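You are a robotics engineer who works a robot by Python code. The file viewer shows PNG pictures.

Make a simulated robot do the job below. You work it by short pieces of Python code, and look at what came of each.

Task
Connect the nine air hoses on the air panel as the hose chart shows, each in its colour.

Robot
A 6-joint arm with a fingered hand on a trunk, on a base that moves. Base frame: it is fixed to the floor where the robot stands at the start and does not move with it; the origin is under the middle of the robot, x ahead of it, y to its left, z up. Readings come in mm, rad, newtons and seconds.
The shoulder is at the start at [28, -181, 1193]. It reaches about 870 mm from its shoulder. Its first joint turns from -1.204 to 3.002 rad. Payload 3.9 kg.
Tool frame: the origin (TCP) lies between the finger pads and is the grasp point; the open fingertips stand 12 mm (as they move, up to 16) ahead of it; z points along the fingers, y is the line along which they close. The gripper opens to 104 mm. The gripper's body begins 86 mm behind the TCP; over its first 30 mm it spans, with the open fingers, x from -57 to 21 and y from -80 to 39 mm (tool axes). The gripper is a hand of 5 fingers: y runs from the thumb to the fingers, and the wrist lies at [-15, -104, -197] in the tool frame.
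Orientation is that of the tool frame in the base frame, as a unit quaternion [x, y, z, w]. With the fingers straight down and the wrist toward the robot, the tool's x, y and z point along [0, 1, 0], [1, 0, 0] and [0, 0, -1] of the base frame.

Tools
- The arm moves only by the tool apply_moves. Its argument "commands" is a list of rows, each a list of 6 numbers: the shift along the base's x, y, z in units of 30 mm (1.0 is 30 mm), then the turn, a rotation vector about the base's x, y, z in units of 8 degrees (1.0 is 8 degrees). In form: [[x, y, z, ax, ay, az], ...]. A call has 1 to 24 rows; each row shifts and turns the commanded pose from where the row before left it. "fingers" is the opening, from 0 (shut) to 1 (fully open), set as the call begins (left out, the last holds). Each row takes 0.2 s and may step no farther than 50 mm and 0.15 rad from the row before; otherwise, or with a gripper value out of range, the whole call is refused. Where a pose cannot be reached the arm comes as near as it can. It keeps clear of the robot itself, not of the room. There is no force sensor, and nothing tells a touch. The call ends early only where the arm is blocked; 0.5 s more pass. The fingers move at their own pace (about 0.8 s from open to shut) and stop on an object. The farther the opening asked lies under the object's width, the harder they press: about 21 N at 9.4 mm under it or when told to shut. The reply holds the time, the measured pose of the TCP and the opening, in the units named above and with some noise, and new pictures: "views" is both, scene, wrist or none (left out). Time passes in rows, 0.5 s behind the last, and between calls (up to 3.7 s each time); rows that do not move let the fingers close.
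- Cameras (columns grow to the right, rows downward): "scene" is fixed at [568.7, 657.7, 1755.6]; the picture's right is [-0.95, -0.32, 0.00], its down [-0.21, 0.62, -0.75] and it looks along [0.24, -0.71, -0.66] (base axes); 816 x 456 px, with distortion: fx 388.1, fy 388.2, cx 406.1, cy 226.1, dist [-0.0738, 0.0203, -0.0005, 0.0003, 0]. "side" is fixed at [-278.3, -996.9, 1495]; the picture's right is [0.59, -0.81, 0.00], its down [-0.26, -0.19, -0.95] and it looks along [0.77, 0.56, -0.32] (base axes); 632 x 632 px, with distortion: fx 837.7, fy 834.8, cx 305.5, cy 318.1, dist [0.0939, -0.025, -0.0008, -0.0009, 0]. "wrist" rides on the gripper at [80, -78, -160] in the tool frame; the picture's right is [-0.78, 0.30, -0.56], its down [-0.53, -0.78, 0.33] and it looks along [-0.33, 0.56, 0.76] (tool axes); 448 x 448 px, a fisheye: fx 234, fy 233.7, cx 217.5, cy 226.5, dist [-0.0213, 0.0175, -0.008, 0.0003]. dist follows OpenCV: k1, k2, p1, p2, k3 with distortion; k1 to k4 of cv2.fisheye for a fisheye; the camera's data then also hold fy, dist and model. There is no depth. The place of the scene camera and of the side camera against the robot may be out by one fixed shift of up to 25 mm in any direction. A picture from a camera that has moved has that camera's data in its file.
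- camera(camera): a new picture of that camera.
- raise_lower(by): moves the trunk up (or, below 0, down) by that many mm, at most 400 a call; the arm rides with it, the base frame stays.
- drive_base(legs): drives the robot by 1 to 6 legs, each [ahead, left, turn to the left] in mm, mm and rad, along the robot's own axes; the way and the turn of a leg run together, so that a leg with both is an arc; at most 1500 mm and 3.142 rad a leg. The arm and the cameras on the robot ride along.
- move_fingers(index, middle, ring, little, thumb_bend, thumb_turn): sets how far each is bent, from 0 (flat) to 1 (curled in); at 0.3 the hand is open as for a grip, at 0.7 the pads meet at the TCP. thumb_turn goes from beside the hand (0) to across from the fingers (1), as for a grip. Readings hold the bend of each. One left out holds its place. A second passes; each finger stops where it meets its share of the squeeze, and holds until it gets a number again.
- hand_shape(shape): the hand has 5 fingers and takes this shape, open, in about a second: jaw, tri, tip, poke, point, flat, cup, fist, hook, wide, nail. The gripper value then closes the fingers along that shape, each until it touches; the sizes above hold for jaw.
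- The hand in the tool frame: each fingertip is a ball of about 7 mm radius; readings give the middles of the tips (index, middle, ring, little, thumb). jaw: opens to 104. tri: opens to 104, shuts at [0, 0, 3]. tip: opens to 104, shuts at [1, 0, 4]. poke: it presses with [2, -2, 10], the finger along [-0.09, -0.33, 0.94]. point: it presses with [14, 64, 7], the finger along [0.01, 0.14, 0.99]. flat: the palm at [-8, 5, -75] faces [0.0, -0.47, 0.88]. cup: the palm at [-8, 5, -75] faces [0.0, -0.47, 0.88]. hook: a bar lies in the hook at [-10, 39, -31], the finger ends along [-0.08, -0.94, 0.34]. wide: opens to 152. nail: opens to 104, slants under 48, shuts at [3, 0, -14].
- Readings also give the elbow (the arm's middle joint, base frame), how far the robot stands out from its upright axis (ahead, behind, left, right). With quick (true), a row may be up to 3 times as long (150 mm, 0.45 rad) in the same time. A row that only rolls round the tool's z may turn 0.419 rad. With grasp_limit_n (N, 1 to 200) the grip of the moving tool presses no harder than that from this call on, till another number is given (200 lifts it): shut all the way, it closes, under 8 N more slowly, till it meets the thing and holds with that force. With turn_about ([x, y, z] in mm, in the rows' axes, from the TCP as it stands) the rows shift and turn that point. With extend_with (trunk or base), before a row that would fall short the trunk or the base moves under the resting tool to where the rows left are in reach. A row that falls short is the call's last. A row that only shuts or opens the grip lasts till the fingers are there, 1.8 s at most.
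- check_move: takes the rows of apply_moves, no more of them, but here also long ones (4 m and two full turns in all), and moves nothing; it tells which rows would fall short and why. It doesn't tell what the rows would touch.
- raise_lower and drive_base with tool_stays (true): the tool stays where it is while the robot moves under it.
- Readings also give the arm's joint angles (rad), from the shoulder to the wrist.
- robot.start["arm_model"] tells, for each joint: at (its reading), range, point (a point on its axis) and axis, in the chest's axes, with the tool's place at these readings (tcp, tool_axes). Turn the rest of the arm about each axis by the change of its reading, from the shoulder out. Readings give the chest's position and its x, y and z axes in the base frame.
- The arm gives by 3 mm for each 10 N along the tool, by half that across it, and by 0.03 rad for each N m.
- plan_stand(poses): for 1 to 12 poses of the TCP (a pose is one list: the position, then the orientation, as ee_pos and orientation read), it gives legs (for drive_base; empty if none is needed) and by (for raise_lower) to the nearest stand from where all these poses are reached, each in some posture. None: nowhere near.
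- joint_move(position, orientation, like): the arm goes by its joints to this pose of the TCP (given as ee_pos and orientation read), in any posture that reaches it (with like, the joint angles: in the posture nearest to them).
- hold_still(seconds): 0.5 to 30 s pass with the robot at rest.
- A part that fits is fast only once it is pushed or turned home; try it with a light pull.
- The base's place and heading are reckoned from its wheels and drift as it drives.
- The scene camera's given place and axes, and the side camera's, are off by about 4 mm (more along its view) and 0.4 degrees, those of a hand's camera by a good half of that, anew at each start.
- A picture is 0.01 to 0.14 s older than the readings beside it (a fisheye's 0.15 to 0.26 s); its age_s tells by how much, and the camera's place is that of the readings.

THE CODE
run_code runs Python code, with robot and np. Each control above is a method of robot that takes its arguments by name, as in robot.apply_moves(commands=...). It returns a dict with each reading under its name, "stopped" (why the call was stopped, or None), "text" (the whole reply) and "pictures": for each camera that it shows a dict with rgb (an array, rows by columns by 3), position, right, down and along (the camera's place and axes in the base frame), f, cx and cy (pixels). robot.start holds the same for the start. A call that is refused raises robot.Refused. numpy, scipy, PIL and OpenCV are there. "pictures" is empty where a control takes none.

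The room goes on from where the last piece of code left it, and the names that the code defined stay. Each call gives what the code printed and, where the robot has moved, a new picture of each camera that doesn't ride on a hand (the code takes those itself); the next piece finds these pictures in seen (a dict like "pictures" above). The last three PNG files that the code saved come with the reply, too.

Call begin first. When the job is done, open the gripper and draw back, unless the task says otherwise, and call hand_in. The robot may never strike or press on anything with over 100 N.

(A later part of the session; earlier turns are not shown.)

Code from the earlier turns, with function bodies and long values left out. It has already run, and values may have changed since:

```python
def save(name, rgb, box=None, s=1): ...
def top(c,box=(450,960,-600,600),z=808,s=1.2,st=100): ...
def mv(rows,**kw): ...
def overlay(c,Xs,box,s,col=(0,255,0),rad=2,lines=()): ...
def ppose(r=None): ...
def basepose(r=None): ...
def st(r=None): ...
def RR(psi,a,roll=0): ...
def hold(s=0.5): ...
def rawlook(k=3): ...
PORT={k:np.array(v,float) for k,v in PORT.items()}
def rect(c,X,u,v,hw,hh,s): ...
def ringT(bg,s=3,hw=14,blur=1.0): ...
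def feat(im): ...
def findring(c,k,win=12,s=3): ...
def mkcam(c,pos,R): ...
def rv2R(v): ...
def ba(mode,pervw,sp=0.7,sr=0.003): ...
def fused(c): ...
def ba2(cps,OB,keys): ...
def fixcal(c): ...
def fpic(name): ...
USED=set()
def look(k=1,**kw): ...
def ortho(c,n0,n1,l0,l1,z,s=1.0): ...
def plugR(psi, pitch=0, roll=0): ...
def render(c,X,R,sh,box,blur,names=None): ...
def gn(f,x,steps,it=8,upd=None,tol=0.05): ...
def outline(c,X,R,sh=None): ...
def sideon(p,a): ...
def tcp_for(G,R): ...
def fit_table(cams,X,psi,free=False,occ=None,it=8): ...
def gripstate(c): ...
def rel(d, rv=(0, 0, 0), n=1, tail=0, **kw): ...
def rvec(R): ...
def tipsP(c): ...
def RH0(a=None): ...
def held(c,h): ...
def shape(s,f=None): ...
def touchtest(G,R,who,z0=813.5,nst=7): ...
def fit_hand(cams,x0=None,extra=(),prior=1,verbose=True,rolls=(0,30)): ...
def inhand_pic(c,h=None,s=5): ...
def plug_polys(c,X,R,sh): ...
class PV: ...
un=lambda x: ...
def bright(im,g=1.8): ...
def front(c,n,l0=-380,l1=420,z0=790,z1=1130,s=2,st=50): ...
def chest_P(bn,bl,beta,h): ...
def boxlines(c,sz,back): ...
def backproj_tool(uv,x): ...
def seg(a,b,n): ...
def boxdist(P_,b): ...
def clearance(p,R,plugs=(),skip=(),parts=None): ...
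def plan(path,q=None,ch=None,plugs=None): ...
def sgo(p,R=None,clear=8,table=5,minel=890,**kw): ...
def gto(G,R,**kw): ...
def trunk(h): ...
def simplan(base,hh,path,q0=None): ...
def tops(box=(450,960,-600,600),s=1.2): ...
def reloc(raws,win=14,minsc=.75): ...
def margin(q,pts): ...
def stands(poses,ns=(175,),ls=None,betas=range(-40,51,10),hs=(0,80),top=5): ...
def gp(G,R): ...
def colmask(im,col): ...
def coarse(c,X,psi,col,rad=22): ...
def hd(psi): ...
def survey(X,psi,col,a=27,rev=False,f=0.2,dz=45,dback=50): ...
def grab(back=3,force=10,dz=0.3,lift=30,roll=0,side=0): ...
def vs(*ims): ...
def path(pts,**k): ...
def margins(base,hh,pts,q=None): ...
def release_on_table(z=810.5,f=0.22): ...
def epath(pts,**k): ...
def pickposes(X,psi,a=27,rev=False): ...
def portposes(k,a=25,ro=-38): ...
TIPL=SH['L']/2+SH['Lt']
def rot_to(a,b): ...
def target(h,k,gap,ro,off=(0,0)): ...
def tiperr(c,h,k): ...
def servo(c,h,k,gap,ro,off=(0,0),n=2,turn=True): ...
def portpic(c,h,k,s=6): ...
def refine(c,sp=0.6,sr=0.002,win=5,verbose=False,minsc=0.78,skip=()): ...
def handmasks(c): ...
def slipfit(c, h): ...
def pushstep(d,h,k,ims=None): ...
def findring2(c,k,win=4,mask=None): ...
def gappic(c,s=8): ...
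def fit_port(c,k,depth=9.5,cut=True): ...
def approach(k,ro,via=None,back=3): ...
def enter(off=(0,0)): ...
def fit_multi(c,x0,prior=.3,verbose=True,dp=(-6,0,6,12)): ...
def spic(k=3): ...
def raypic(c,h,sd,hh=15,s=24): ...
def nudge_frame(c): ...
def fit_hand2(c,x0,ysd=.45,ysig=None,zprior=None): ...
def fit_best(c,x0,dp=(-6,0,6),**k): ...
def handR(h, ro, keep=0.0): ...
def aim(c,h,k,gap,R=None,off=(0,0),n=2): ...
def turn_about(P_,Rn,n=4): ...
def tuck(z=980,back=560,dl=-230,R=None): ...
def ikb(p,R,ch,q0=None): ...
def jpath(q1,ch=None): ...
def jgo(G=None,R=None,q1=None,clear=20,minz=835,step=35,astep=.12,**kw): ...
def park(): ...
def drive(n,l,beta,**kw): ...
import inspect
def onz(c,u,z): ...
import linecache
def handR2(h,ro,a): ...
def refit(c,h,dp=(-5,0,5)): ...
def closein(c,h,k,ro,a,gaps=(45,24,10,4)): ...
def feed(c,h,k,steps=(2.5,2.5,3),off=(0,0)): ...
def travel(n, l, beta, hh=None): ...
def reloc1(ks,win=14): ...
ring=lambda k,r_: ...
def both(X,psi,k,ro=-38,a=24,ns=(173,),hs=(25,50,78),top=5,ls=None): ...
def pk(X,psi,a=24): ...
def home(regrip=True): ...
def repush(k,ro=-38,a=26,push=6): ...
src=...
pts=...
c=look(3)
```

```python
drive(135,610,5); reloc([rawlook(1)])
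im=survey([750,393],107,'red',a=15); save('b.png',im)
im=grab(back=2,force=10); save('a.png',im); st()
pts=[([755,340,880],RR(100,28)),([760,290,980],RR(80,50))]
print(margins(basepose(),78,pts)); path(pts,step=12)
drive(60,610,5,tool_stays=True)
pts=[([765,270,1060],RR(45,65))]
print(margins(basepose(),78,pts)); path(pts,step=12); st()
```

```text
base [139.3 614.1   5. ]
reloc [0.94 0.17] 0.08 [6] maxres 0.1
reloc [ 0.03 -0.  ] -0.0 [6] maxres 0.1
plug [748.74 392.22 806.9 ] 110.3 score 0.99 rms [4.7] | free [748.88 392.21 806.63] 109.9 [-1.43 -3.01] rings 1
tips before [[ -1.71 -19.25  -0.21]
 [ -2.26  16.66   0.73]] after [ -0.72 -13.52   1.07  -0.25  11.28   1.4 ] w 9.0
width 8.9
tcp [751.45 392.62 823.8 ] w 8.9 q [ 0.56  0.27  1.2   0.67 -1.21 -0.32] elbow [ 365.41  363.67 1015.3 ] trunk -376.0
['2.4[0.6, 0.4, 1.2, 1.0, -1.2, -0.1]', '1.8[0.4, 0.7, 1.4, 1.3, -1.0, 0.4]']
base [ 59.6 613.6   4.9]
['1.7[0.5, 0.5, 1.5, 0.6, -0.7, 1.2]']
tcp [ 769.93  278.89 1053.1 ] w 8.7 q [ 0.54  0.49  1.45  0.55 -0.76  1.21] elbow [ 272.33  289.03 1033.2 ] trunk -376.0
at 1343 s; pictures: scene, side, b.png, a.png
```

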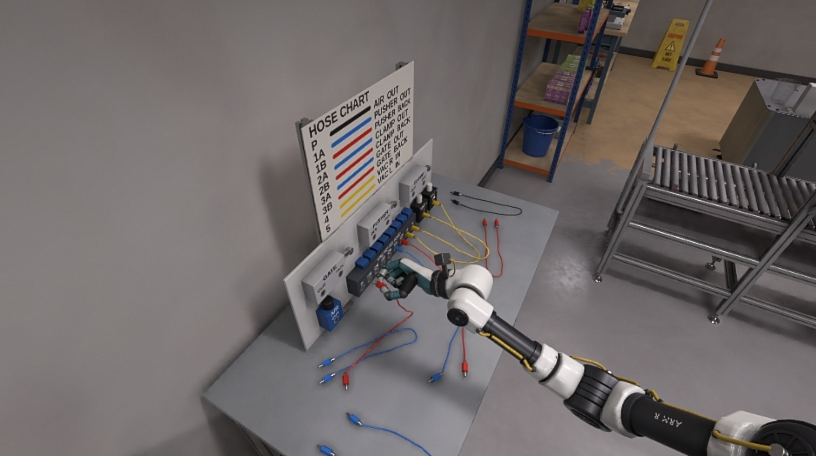

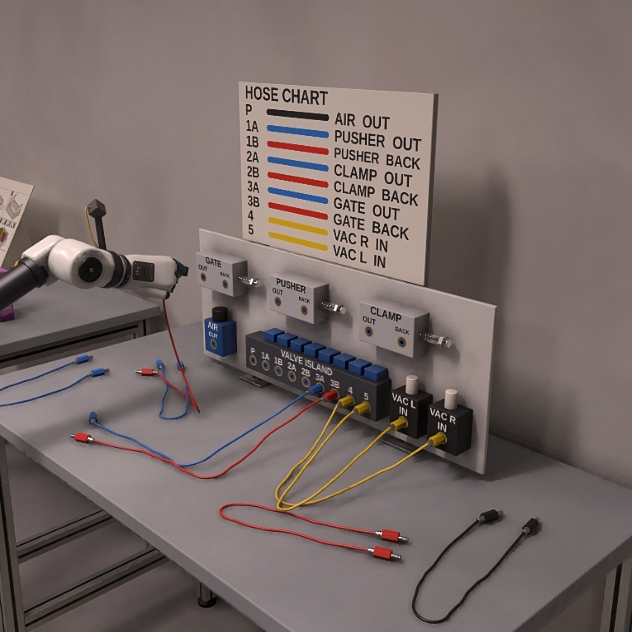

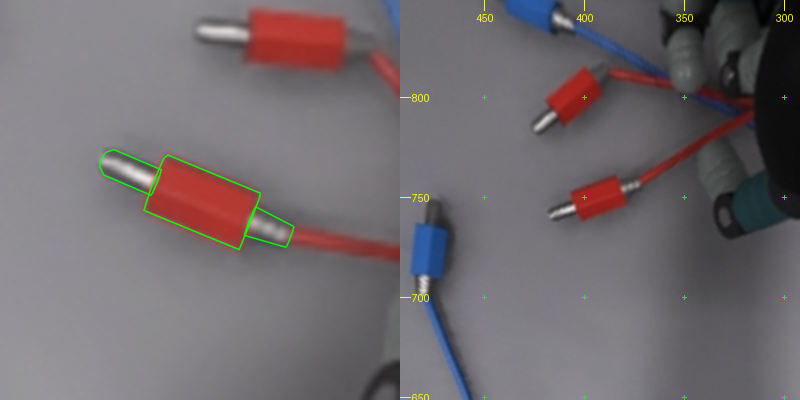

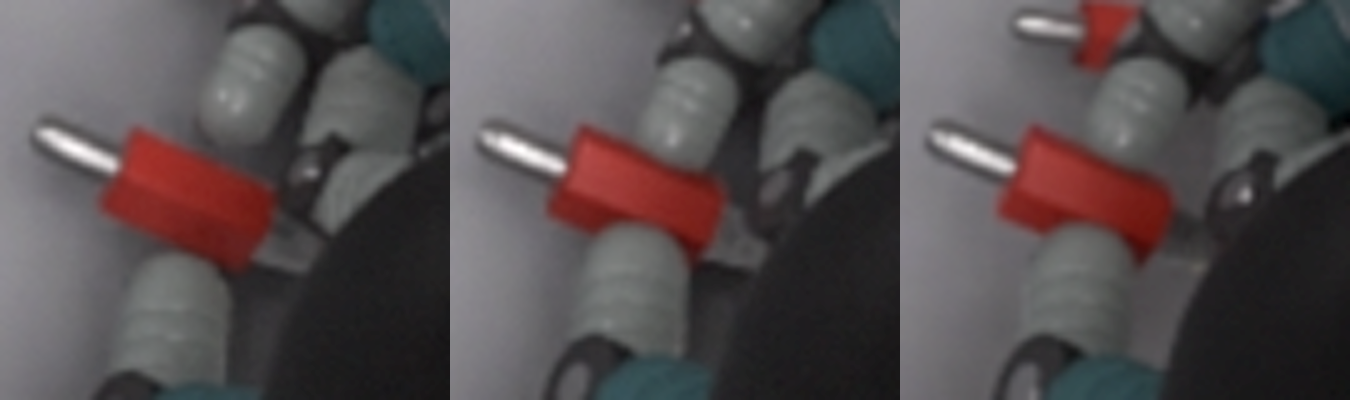

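```python
bn,bl,b=basepose(); drive(bn,bl-340,b); ims=[top(fpic('scene'),(560,960,-100,500),803,1.3)]
for i in range(2):
    bn,bl,b=basepose(); drive(bn,bl-75,b); ims.append(top(fpic('scene'),(560,960,-100,500),803,1.3))
ims.append(top(fpic('side'),(560,960,-100,500),803,1.3)); st()
save('t.png',np.vstack([np.hstack(ims[:2]),np.hstack(ims[2:])]))
```

```text
base [ 57.1 266.1   4.7]
base [ 58.1 193.    4.5]
base [ 61.1 116.9   4.9]
tcp [ 771.04 -218.24 1052.3 ] w 8.7 q [ 0.53  0.49  1.46  0.55 -0.76  1.21] elbow [ 273.9  -201.37 1033.4 ] trunk -376.0
at 1351 s; pictures: scene, side, t.png
```

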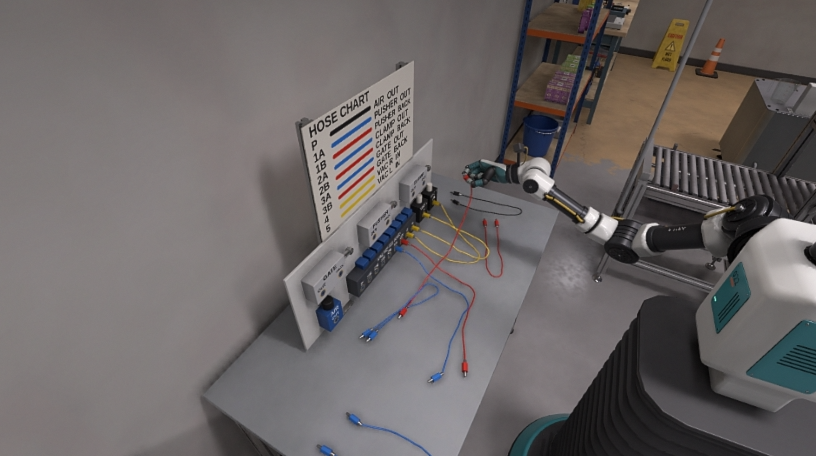

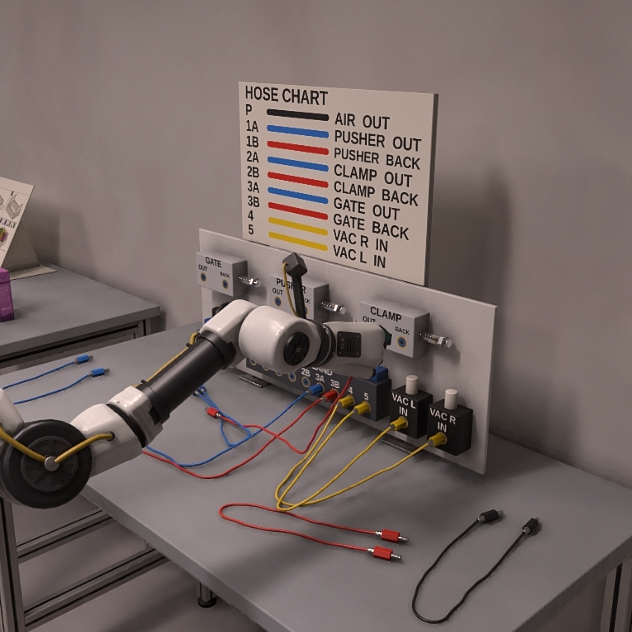

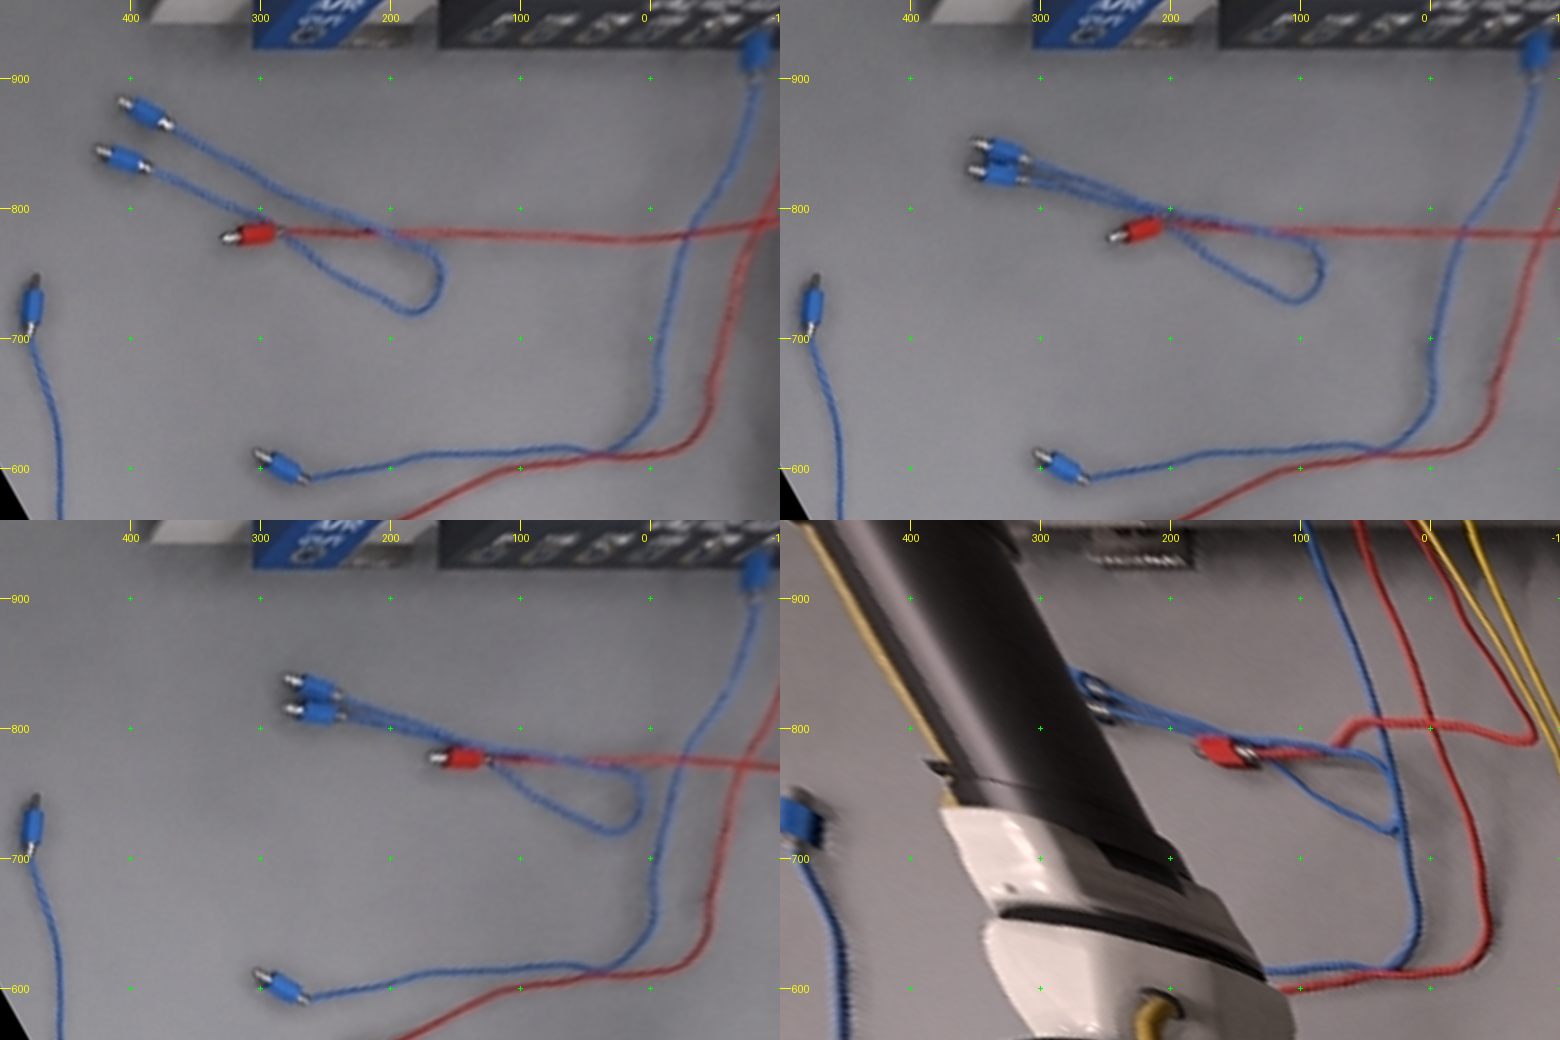

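```python
path([([765,-150,1150],RR(35,72))],step=12)
bn,bl,b=basepose(); drive(bn,bl+230,b); st()
pts=[([765,100,1250],RR(25,78)),([770,120,1330],RR(20,80))]
print(margins(basepose(),78,pts)); path(pts,step=10); st()
save('t.png',tops((560,960,-100,500),1.3))
```

```text
base [ 56.8 343.5   4.5]
tcp [ 775.84   85.41 1146.5 ] w 8.1 q [ 0.61  0.24  1.63  0.05 -0.92  1.54] elbow [ 299.9   105.88 1025.7 ] trunk -376.0
['0.8[0.8, 0.1, 1.6, -0.3, -1.0, 1.7]', '0.4[1.0, -0.0, 1.6, -0.5, -1.1, 1.7]']
tcp [ 781.28  126.27 1326.4 ] w 9.0 q [ 0.97 -0.03  1.57 -0.45 -1.13  1.71] elbow [ 374.56  195.1  1104.6 ] trunk -376.0
at 1361 s; pictures: scene, side, t.png
```

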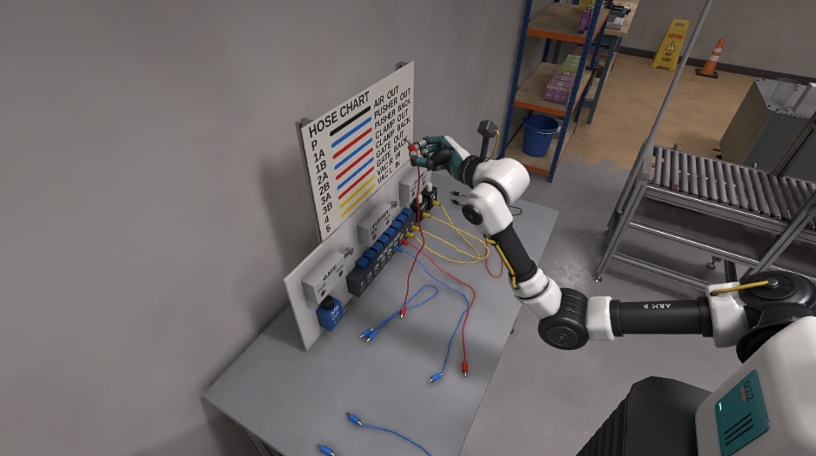

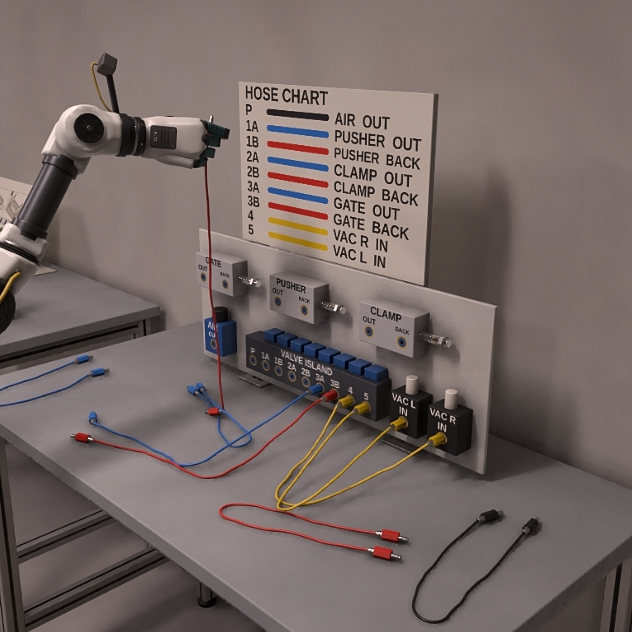

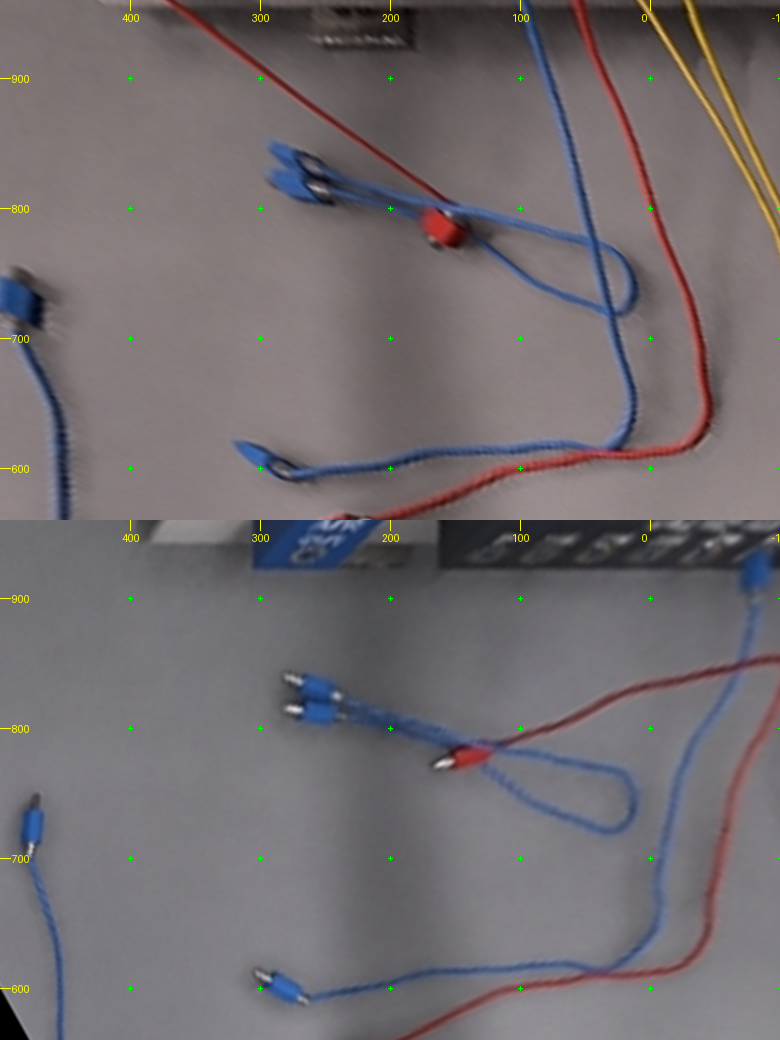

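```python
drive(90,400,5,tool_stays=True)
pts=[([800,120,1370],RR(20,80)),([805,120,1440],RR(20,80))]
print(margins(basepose(),78,pts)); path(pts,step=6); hold(1); st()
sd=spic(1); save('a.png',overlay(sd,[],(140,330,340,480),5)); save('t.png',top(fpic('scene'),(560,960,-100,500),803,1.3))
```

```text
base [ 93.3 404.8   4.9]
['1.1[1.1, 0.1, 1.6, -0.3, -1.2, 1.7]', '1.1[1.3, 0.1, 1.5, -0.3, -1.3, 1.6]']
tcp [ 817.53  123.41 1434.  ] w 8.2 q [ 1.24  0.12  1.44 -0.28 -1.26  1.63] elbow [ 443.12  210.94 1190.5 ] trunk -376.0
at 1370 s; pictures: scene, side, a.png, t.png
```

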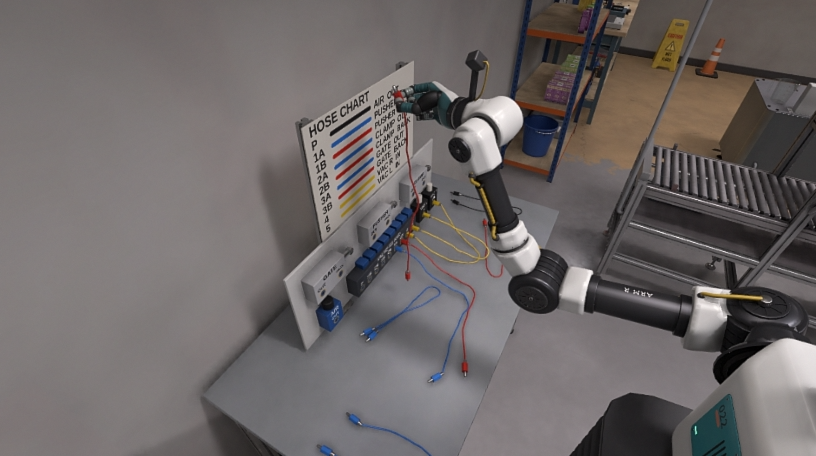

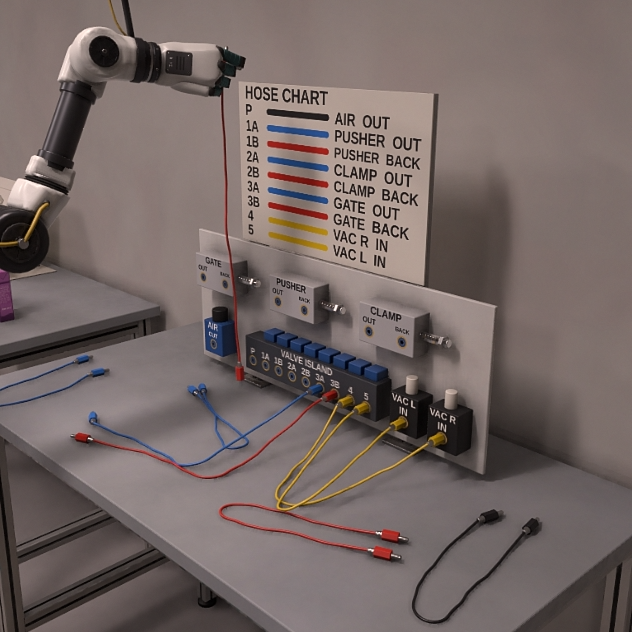

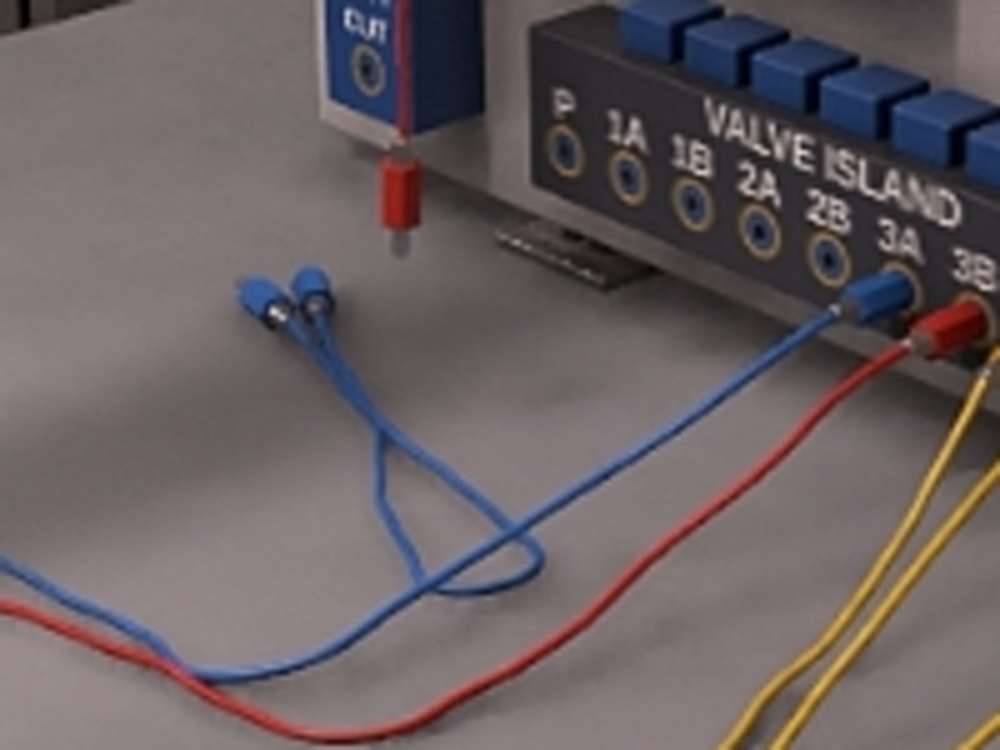

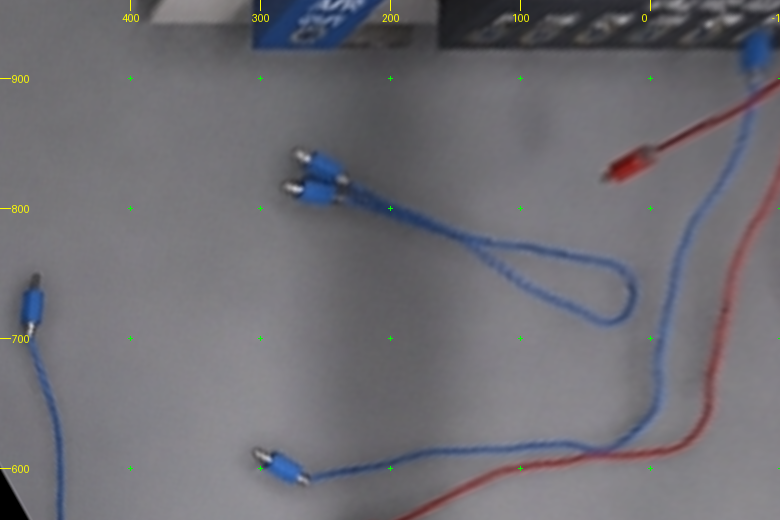

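```python
drive(115,725,6); st()
pts=[([865,420,1425],RR(20,80))]
print(margins(basepose(),78,pts)); path(pts,step=6); hold(5)
pts=[([868,420,1350],RR(20,80)),([810,420,1290],RR(20,80)),([765,420,1230],RR(20,78)),([740,420,1180],RR(20,75))]
print(margins(basepose(),78,pts)); path(pts,step=10); st()
bn,bl,b=basepose(); drive(bn-165,bl,b); st()
save('t.png',tops((450,960,100,700),1.0))
```

```text
base [109.3 723.7   5.8]
tcp [ 839.79  457.2  1434.9 ] w 8.2 q [ 1.25  0.12  1.44 -0.28 -1.26  1.63] elbow [ 465.78  539.02 1188.1 ] trunk -376.0
['1.3[1.3, 0.2, 1.3, -0.3, -1.1, 1.7]']
['1.4[1.1, 0.2, 1.3, -0.3, -1.0, 1.7]', '1.5[0.8, 0.2, 1.7, -0.2, -1.1, 1.8]', '1.7[0.6, 0.3, 1.9, -0.2, -1.1, 1.8]', '1.7[0.4, 0.3, 1.9, -0.3, -1.1, 1.9]']
tcp [ 752.44  422.15 1174.1 ] w 8.3 q [ 0.45  0.29  1.93 -0.24 -1.1   1.84] elbow [312.36 466.16 994.9 ] trunk -376.0
base [-54.  725.2   6. ]
tcp [ 591.19  426.15 1174.5 ] w 8.3 q [ 0.45  0.29  1.93 -0.24 -1.1   1.84] elbow [ 152.38  469.13 1000.2 ] trunk -376.0
at 1397 s; pictures: scene, side, t.png
```

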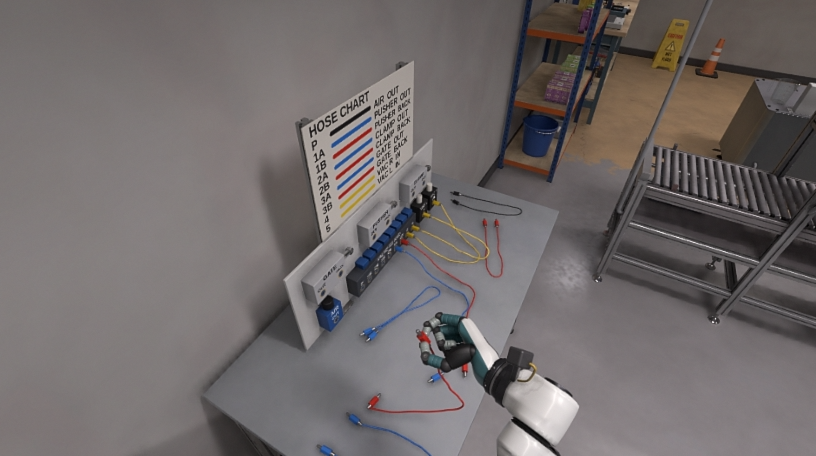

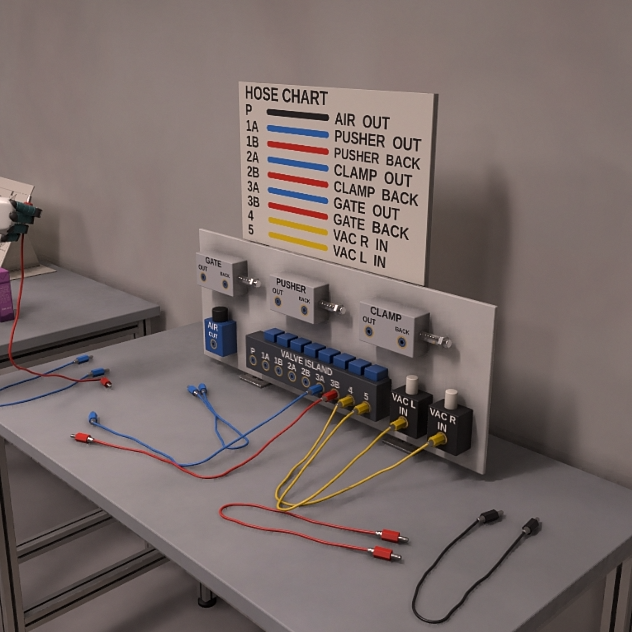

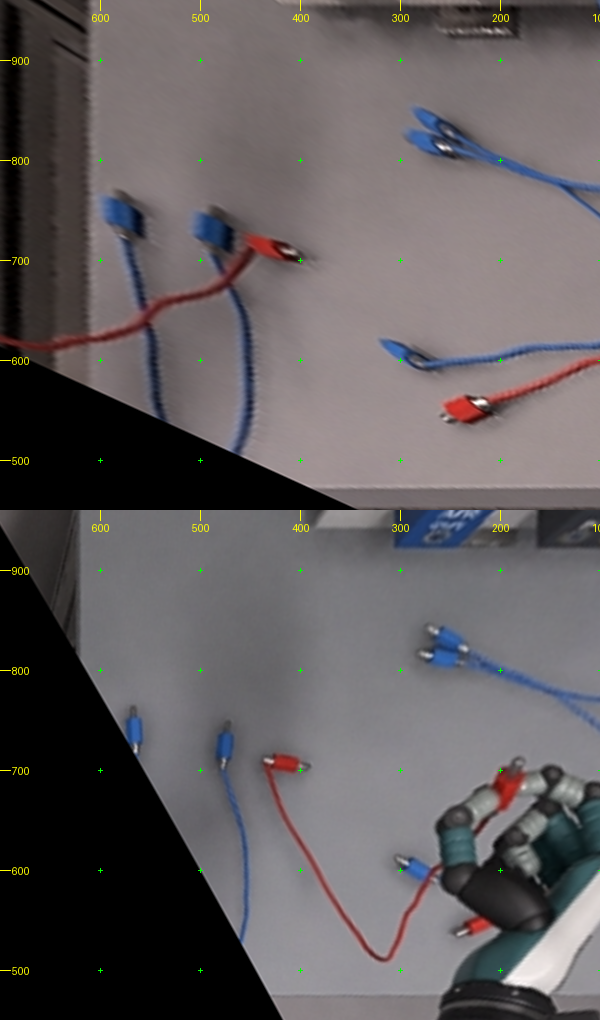

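```python
drive(110,725,6); st()
path([([720,430,1300],RR(20,80))],step=12); path([([712,432,1390],RR(20,80))],step=5); hold(1)
path([([868,420,1390],RR(20,80))],step=4); 
ims=[]
for i in range(3):
    hold(0.5); ims.append(overlay(fpic('side'),[],(60,250,220,420),3))
save('a.png',np.hstack(ims)); st()
```

```text
base [111.  724.8   5.5]
tcp [ 752.29  425.36 1174.6 ] w 8.4 q [ 0.45  0.29  1.93 -0.24 -1.1   1.84] elbow [ 310.91  470.   1000.4 ] trunk -376.0
tcp [ 881.81  425.67 1384.6 ] w 8.4 q [ 1.2   0.18  1.27 -0.26 -1.06  1.69] elbow [ 461.75  518.26 1178.8 ] trunk -376.0
at 1419 s; pictures: scene, side, a.png
```

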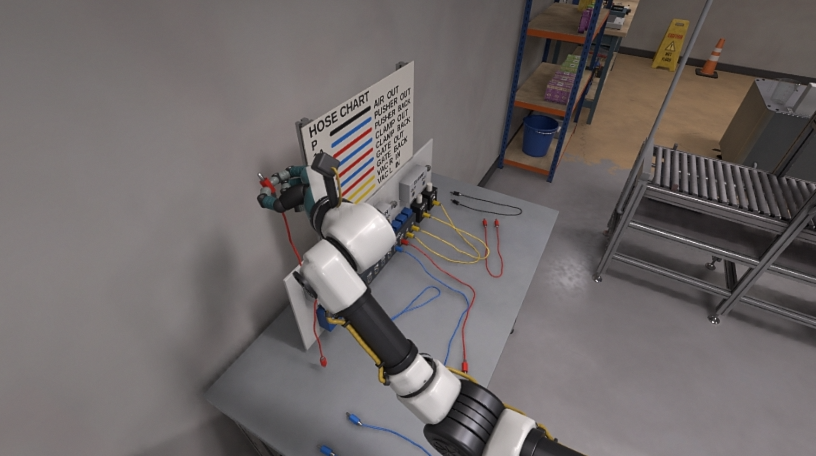

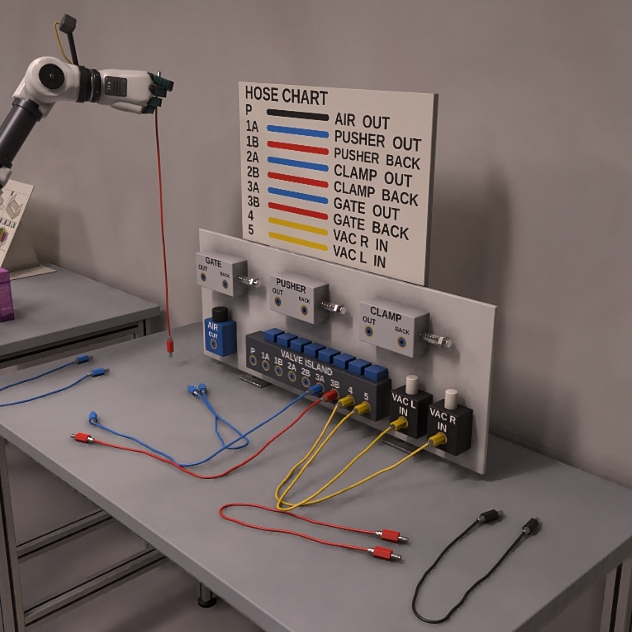

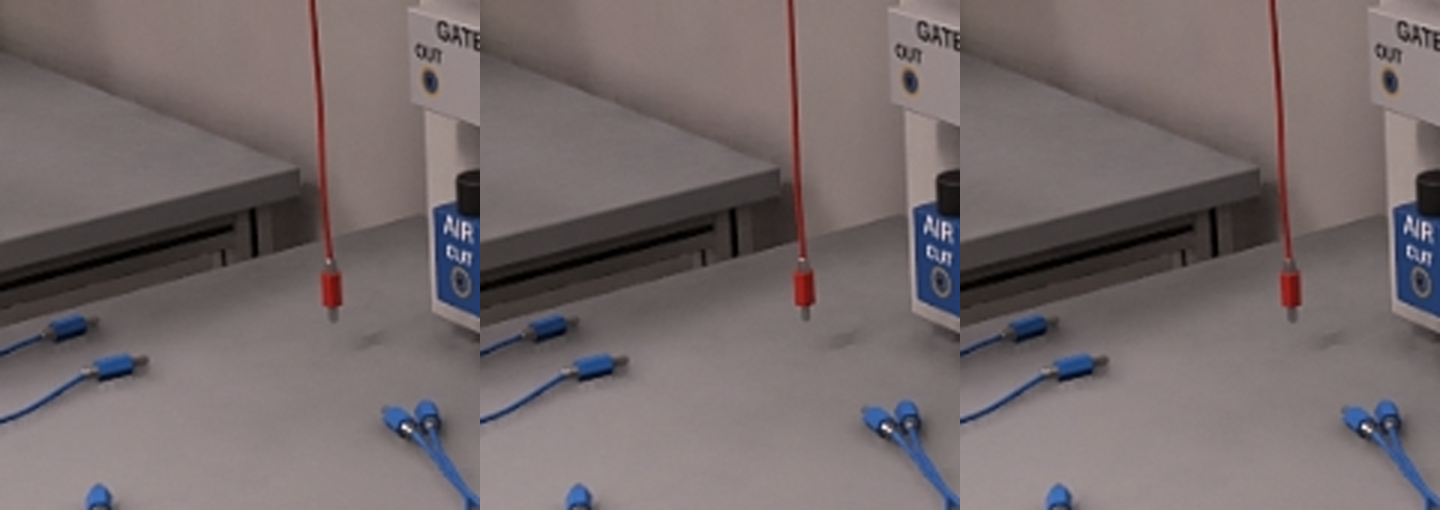

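```python
path([([865,420,1362],RR(20,80)),([790,420,1335],RR(20,80))],step=6)
path([([745,420,1270],RR(20,80)),([725,420,1180],RR(20,75))],step=10); st()
bn,bl,b=basepose(); drive(bn-135,bl,b); st()
save('t.png',tops((450,960,100,700),1.0))
```

```text
tcp [ 738.68  425.86 1174.3 ] w 8.5 q [ 0.41  0.3   1.98 -0.24 -1.11  1.86] elbow [301.73 460.62 989.9 ] trunk -376.0
base [-25.8 727.4   5.6]
tcp [ 600.7   426.07 1173.7 ] w 8.6 q [ 0.41  0.3   1.98 -0.24 -1.11  1.86] elbow [162.79 463.33 992.2 ] trunk -376.0
at 1430 s; pictures: scene, side, t.png
```

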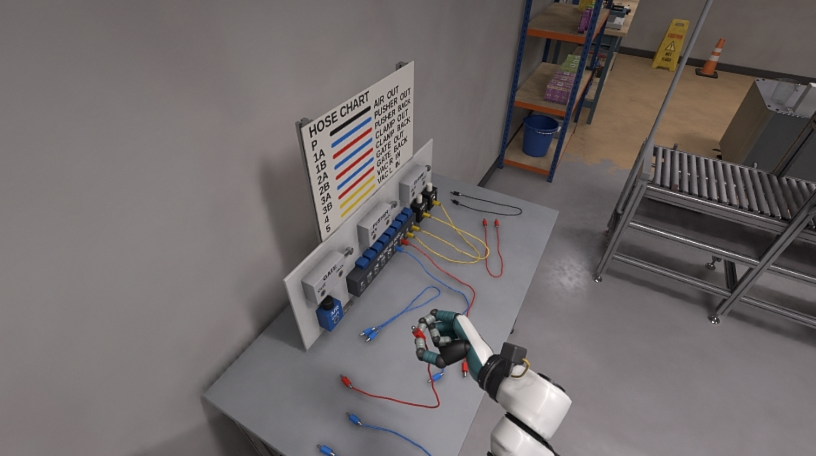

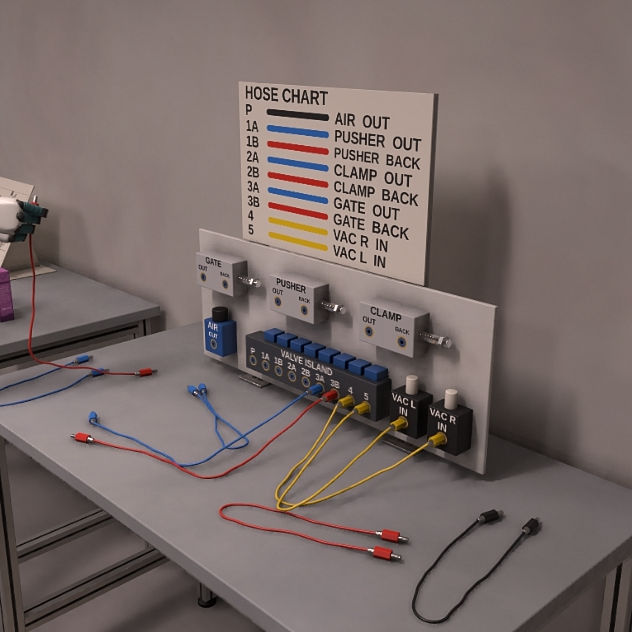

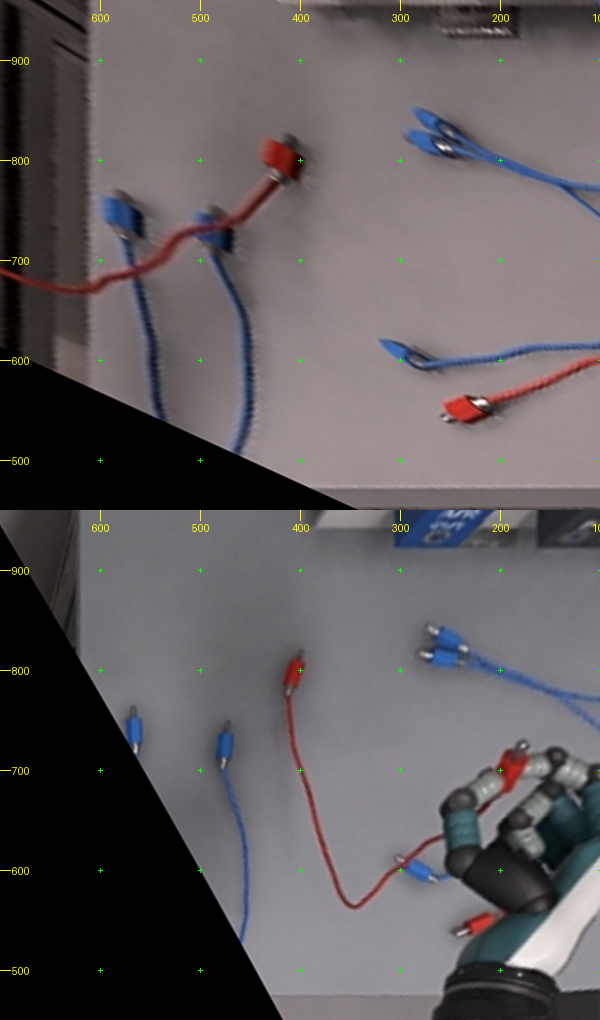

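```python
drive(100,700,6); 
path([([730,370,1100],RR(15,62)),([745,320,1020],RR(10,45))],step=12); st()
TILT=15.
c=look(2); h=refit(c,dict(x=[1,0,-3,0,0,0]),dp=(-16,-8,0,8,16)); print(c['width'],c['tips'][[0,4]])
save('a.png',np.hstack([bright(inhand_pic(c),1.3),bright(inhand_pic(c,h),1.3)])); save('t.png',tops((450,960,-100,600),1.0))
```

```text
base [100.8 697.9   5.9]
tcp [ 753.21  322.98 1008.9 ] w 8.6 q [ 0.48  0.3   1.55 -0.32 -1.25  1.72] elbow [ 310.65  438.25 1003.3 ] trunk -376.0
fit [  2.5   0.    0.2   0.6   3.7 -21.4] [5.87, 5.88, 5.88, 5.88, 5.9] tip spread [0.  0.1 0.2 0.1 0.3]
8.6 [[  3.    9.4 -14.1]
 [  2.9 -13.8 -16.5]]
at 1438 s; pictures: scene, side, a.png, t.png
```

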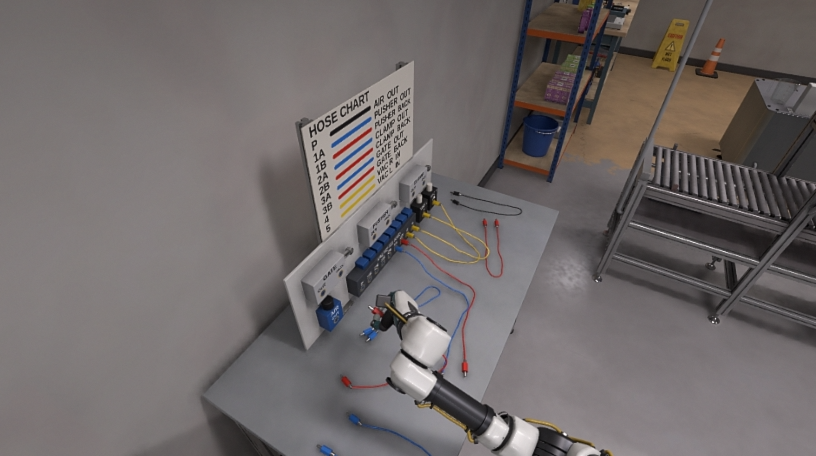

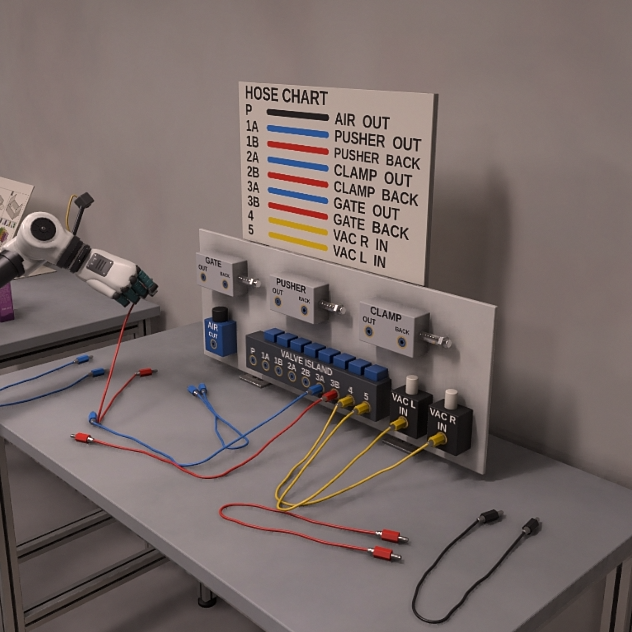

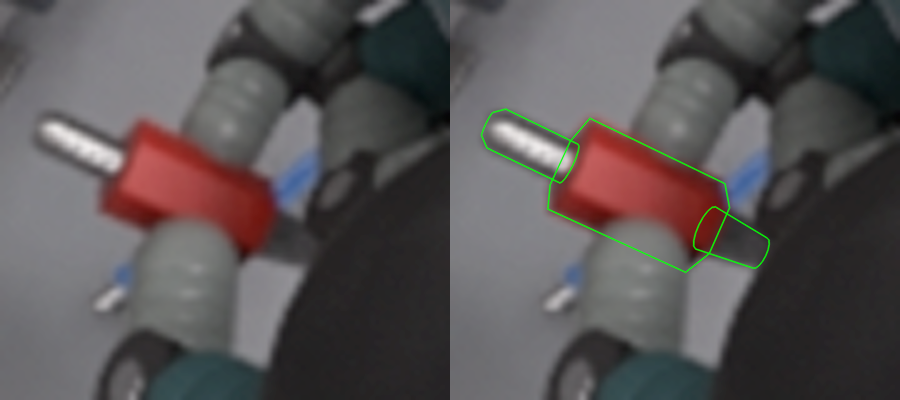

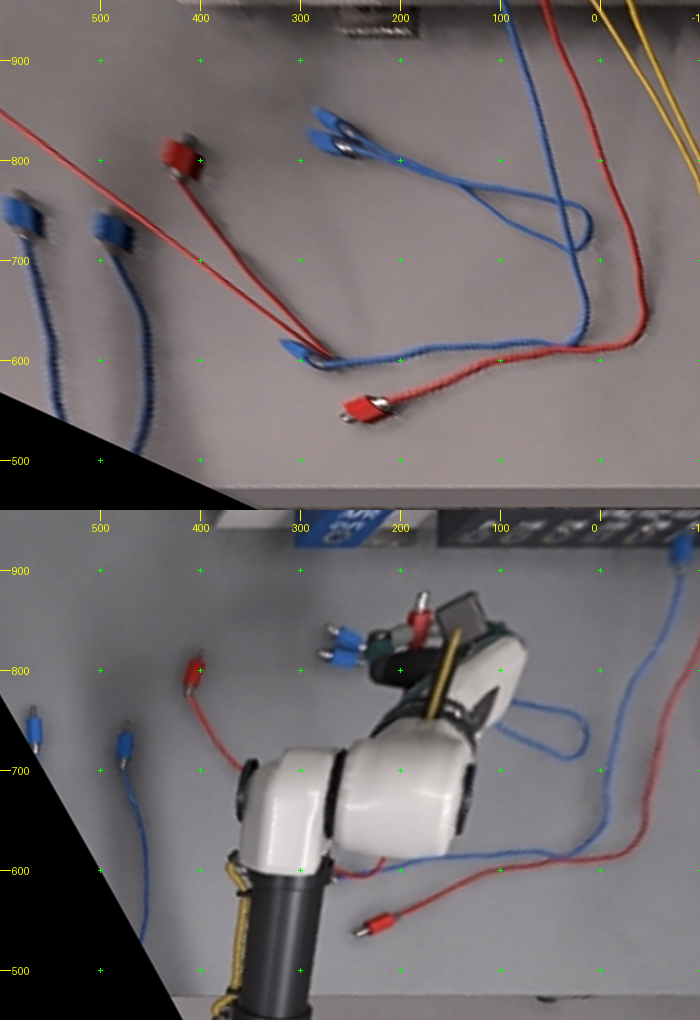

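```python
path([([775,260,940],RR(3,24))],step=12)
drive(125,510,6); st()
for b in [(173,395,25),(173,420,20)]:
    print(margins(b,78,[([800,80,930],RR(0,22)),([820,90,830],RR(0,11)),([820,90,807],RR(0,25))]),margins(b,50,[([800,80,930],RR(0,22)),([820,90,830],RR(0,11)),([820,90,807],RR(0,25))]))
for a in (11,25): print(clearance(*gp([820,90,807],RR(0,a)),USED)[:4])
```

```text
base [125.4 508.6   5.7]
tcp [802.39  71.89 923.7 ] w 8.5 q [ 0.79  0.3   0.87 -0.41 -1.22  1.66] elbow [ 405.07  255.86 1067.9 ] trunk -376.0
['1.2[0.3, 0.6, 1.6, -0.2, -1.7, 2.0]', '2.2[0.4, 0.4, 1.1, -0.3, -1.5, 1.9]', '2.2[0.3, 0.4, 1.2, -0.4, -1.3, 2.1]'] ['0.9[0.3, 0.6, 1.7, -0.2, -1.8, 2.0]', '1.7[0.4, 0.4, 1.2, -0.3, -1.6, 1.9]', '2.3[0.3, 0.4, 1.3, -0.3, -1.4, 2.1]']
['1.6[0.4, 0.5, 1.5, -0.3, -1.7, 1.9]', '2.0[0.5, 0.4, 1.0, -0.4, -1.5, 1.8]', '2.0[0.4, 0.3, 1.1, -0.4, -1.3, 2.1]'] ['1.2[0.4, 0.5, 1.6, -0.2, -1.7, 1.9]', '2.1[0.5, 0.4, 1.1, -0.3, -1.6, 1.8]', '2.1[0.4, 0.4, 1.2, -0.4, -1.3, 2.0]']
[(-1.7, 'thumb', 'table'), (-1.2, 'index', 'table'), (11.0, 'curled', 'table'), (33.7, 'cam', 'sol')]
[(-1.6, 'thumb', 'table'), (-1.0, 'index', 'table'), (3.5, 'curled', 'table'), (51.3, 'palm', 'table')]
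at 1443 s; pictures: scene, side
```

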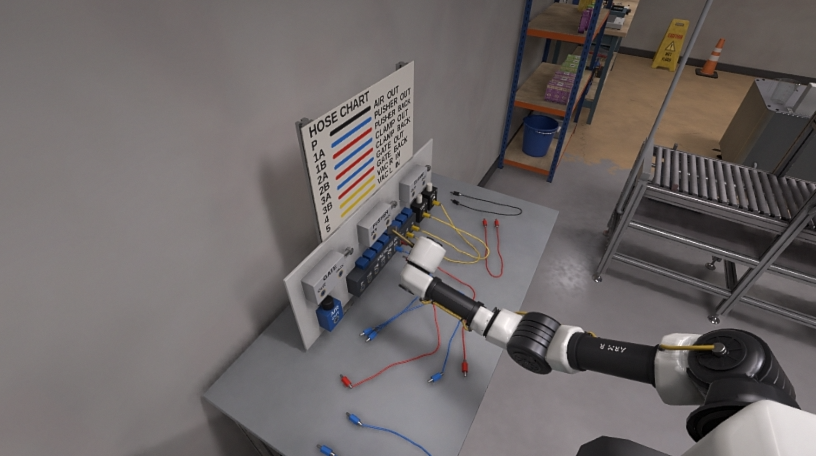

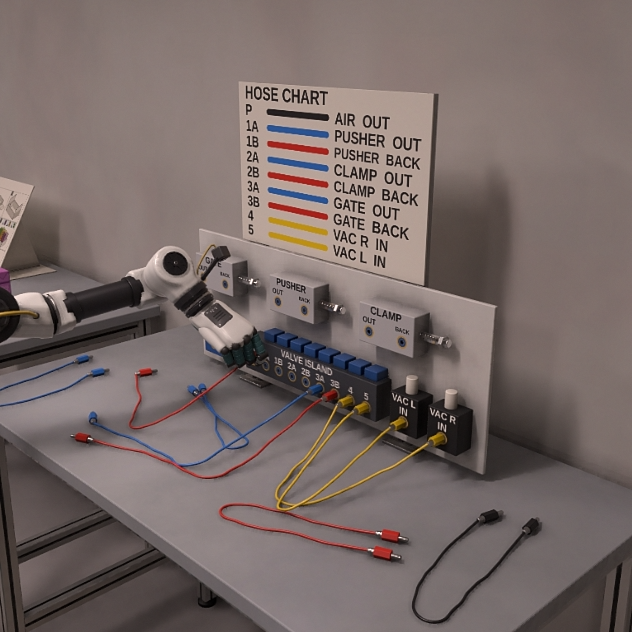

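```python
drive(173,405,24,tool_stays=True); trunk(55); st()
path([([800,80,900],RR(12,20))],step=12); reloc([rawlook(1)]); print(basepose())
path([([842,85,830],RR(0,16))],step=10); c=look(1,sp=.7)
h=refit(c,h); X,Rp=held(c,h); print(X,gripstate(c))
rel([0,0,807.6-gripstate(c)[2]],n=5); c0=look(1,sp=.7)
turn_about(gripstate(c0),RR(0,25.5),n=6); c1=look(1,sp=.7); print(gripstate(c1),c1['width'])
rel([0,0,30],n=5); c=look(2); TILT=24.; h=refit(c,dict(x=[2.5,0,0,0,0,-15])); print(c['width'])
save('a.png',np.hstack([bright(inhand_pic(x),1.3) for x in (c0,c1)]+[bright(inhand_pic(c,h),1.3)]))
```

```text
base [170.7 403.2  24.4]
tcp [802.26  74.2  925.4 ] w 8.5 q [ 0.24  0.64  1.67 -0.11 -1.73  1.97] elbow [421.27 103.93 998.9 ] trunk -354.0
reloc [ -1.25 -10.61] -0.49 [5] maxres 0.03
reloc [-0.07  0.09] -0.03 [9] maxres 0.25
(np.float64(172.2645680480197), np.float64(397.48286867249544), np.float64(23.790235214788954))
fit [  2.3  -0.1  -0.3  -0.5   2.8 -11.8] [2.69, 2.74, 2.74] tip spread [0.  0.3 0.1]
[847.51  88.97 831.59] [845.24  89.02 831.84]
[843.95  87.97 809.71] 9.3
fit [  2.1  -0.   -0.3   0.5  13.6 -23.3] [4.29, 4.9, 4.92] tip spread [0.  7.6 7.8]
8.9
at 1461 s; pictures: scene, side, a.png
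```

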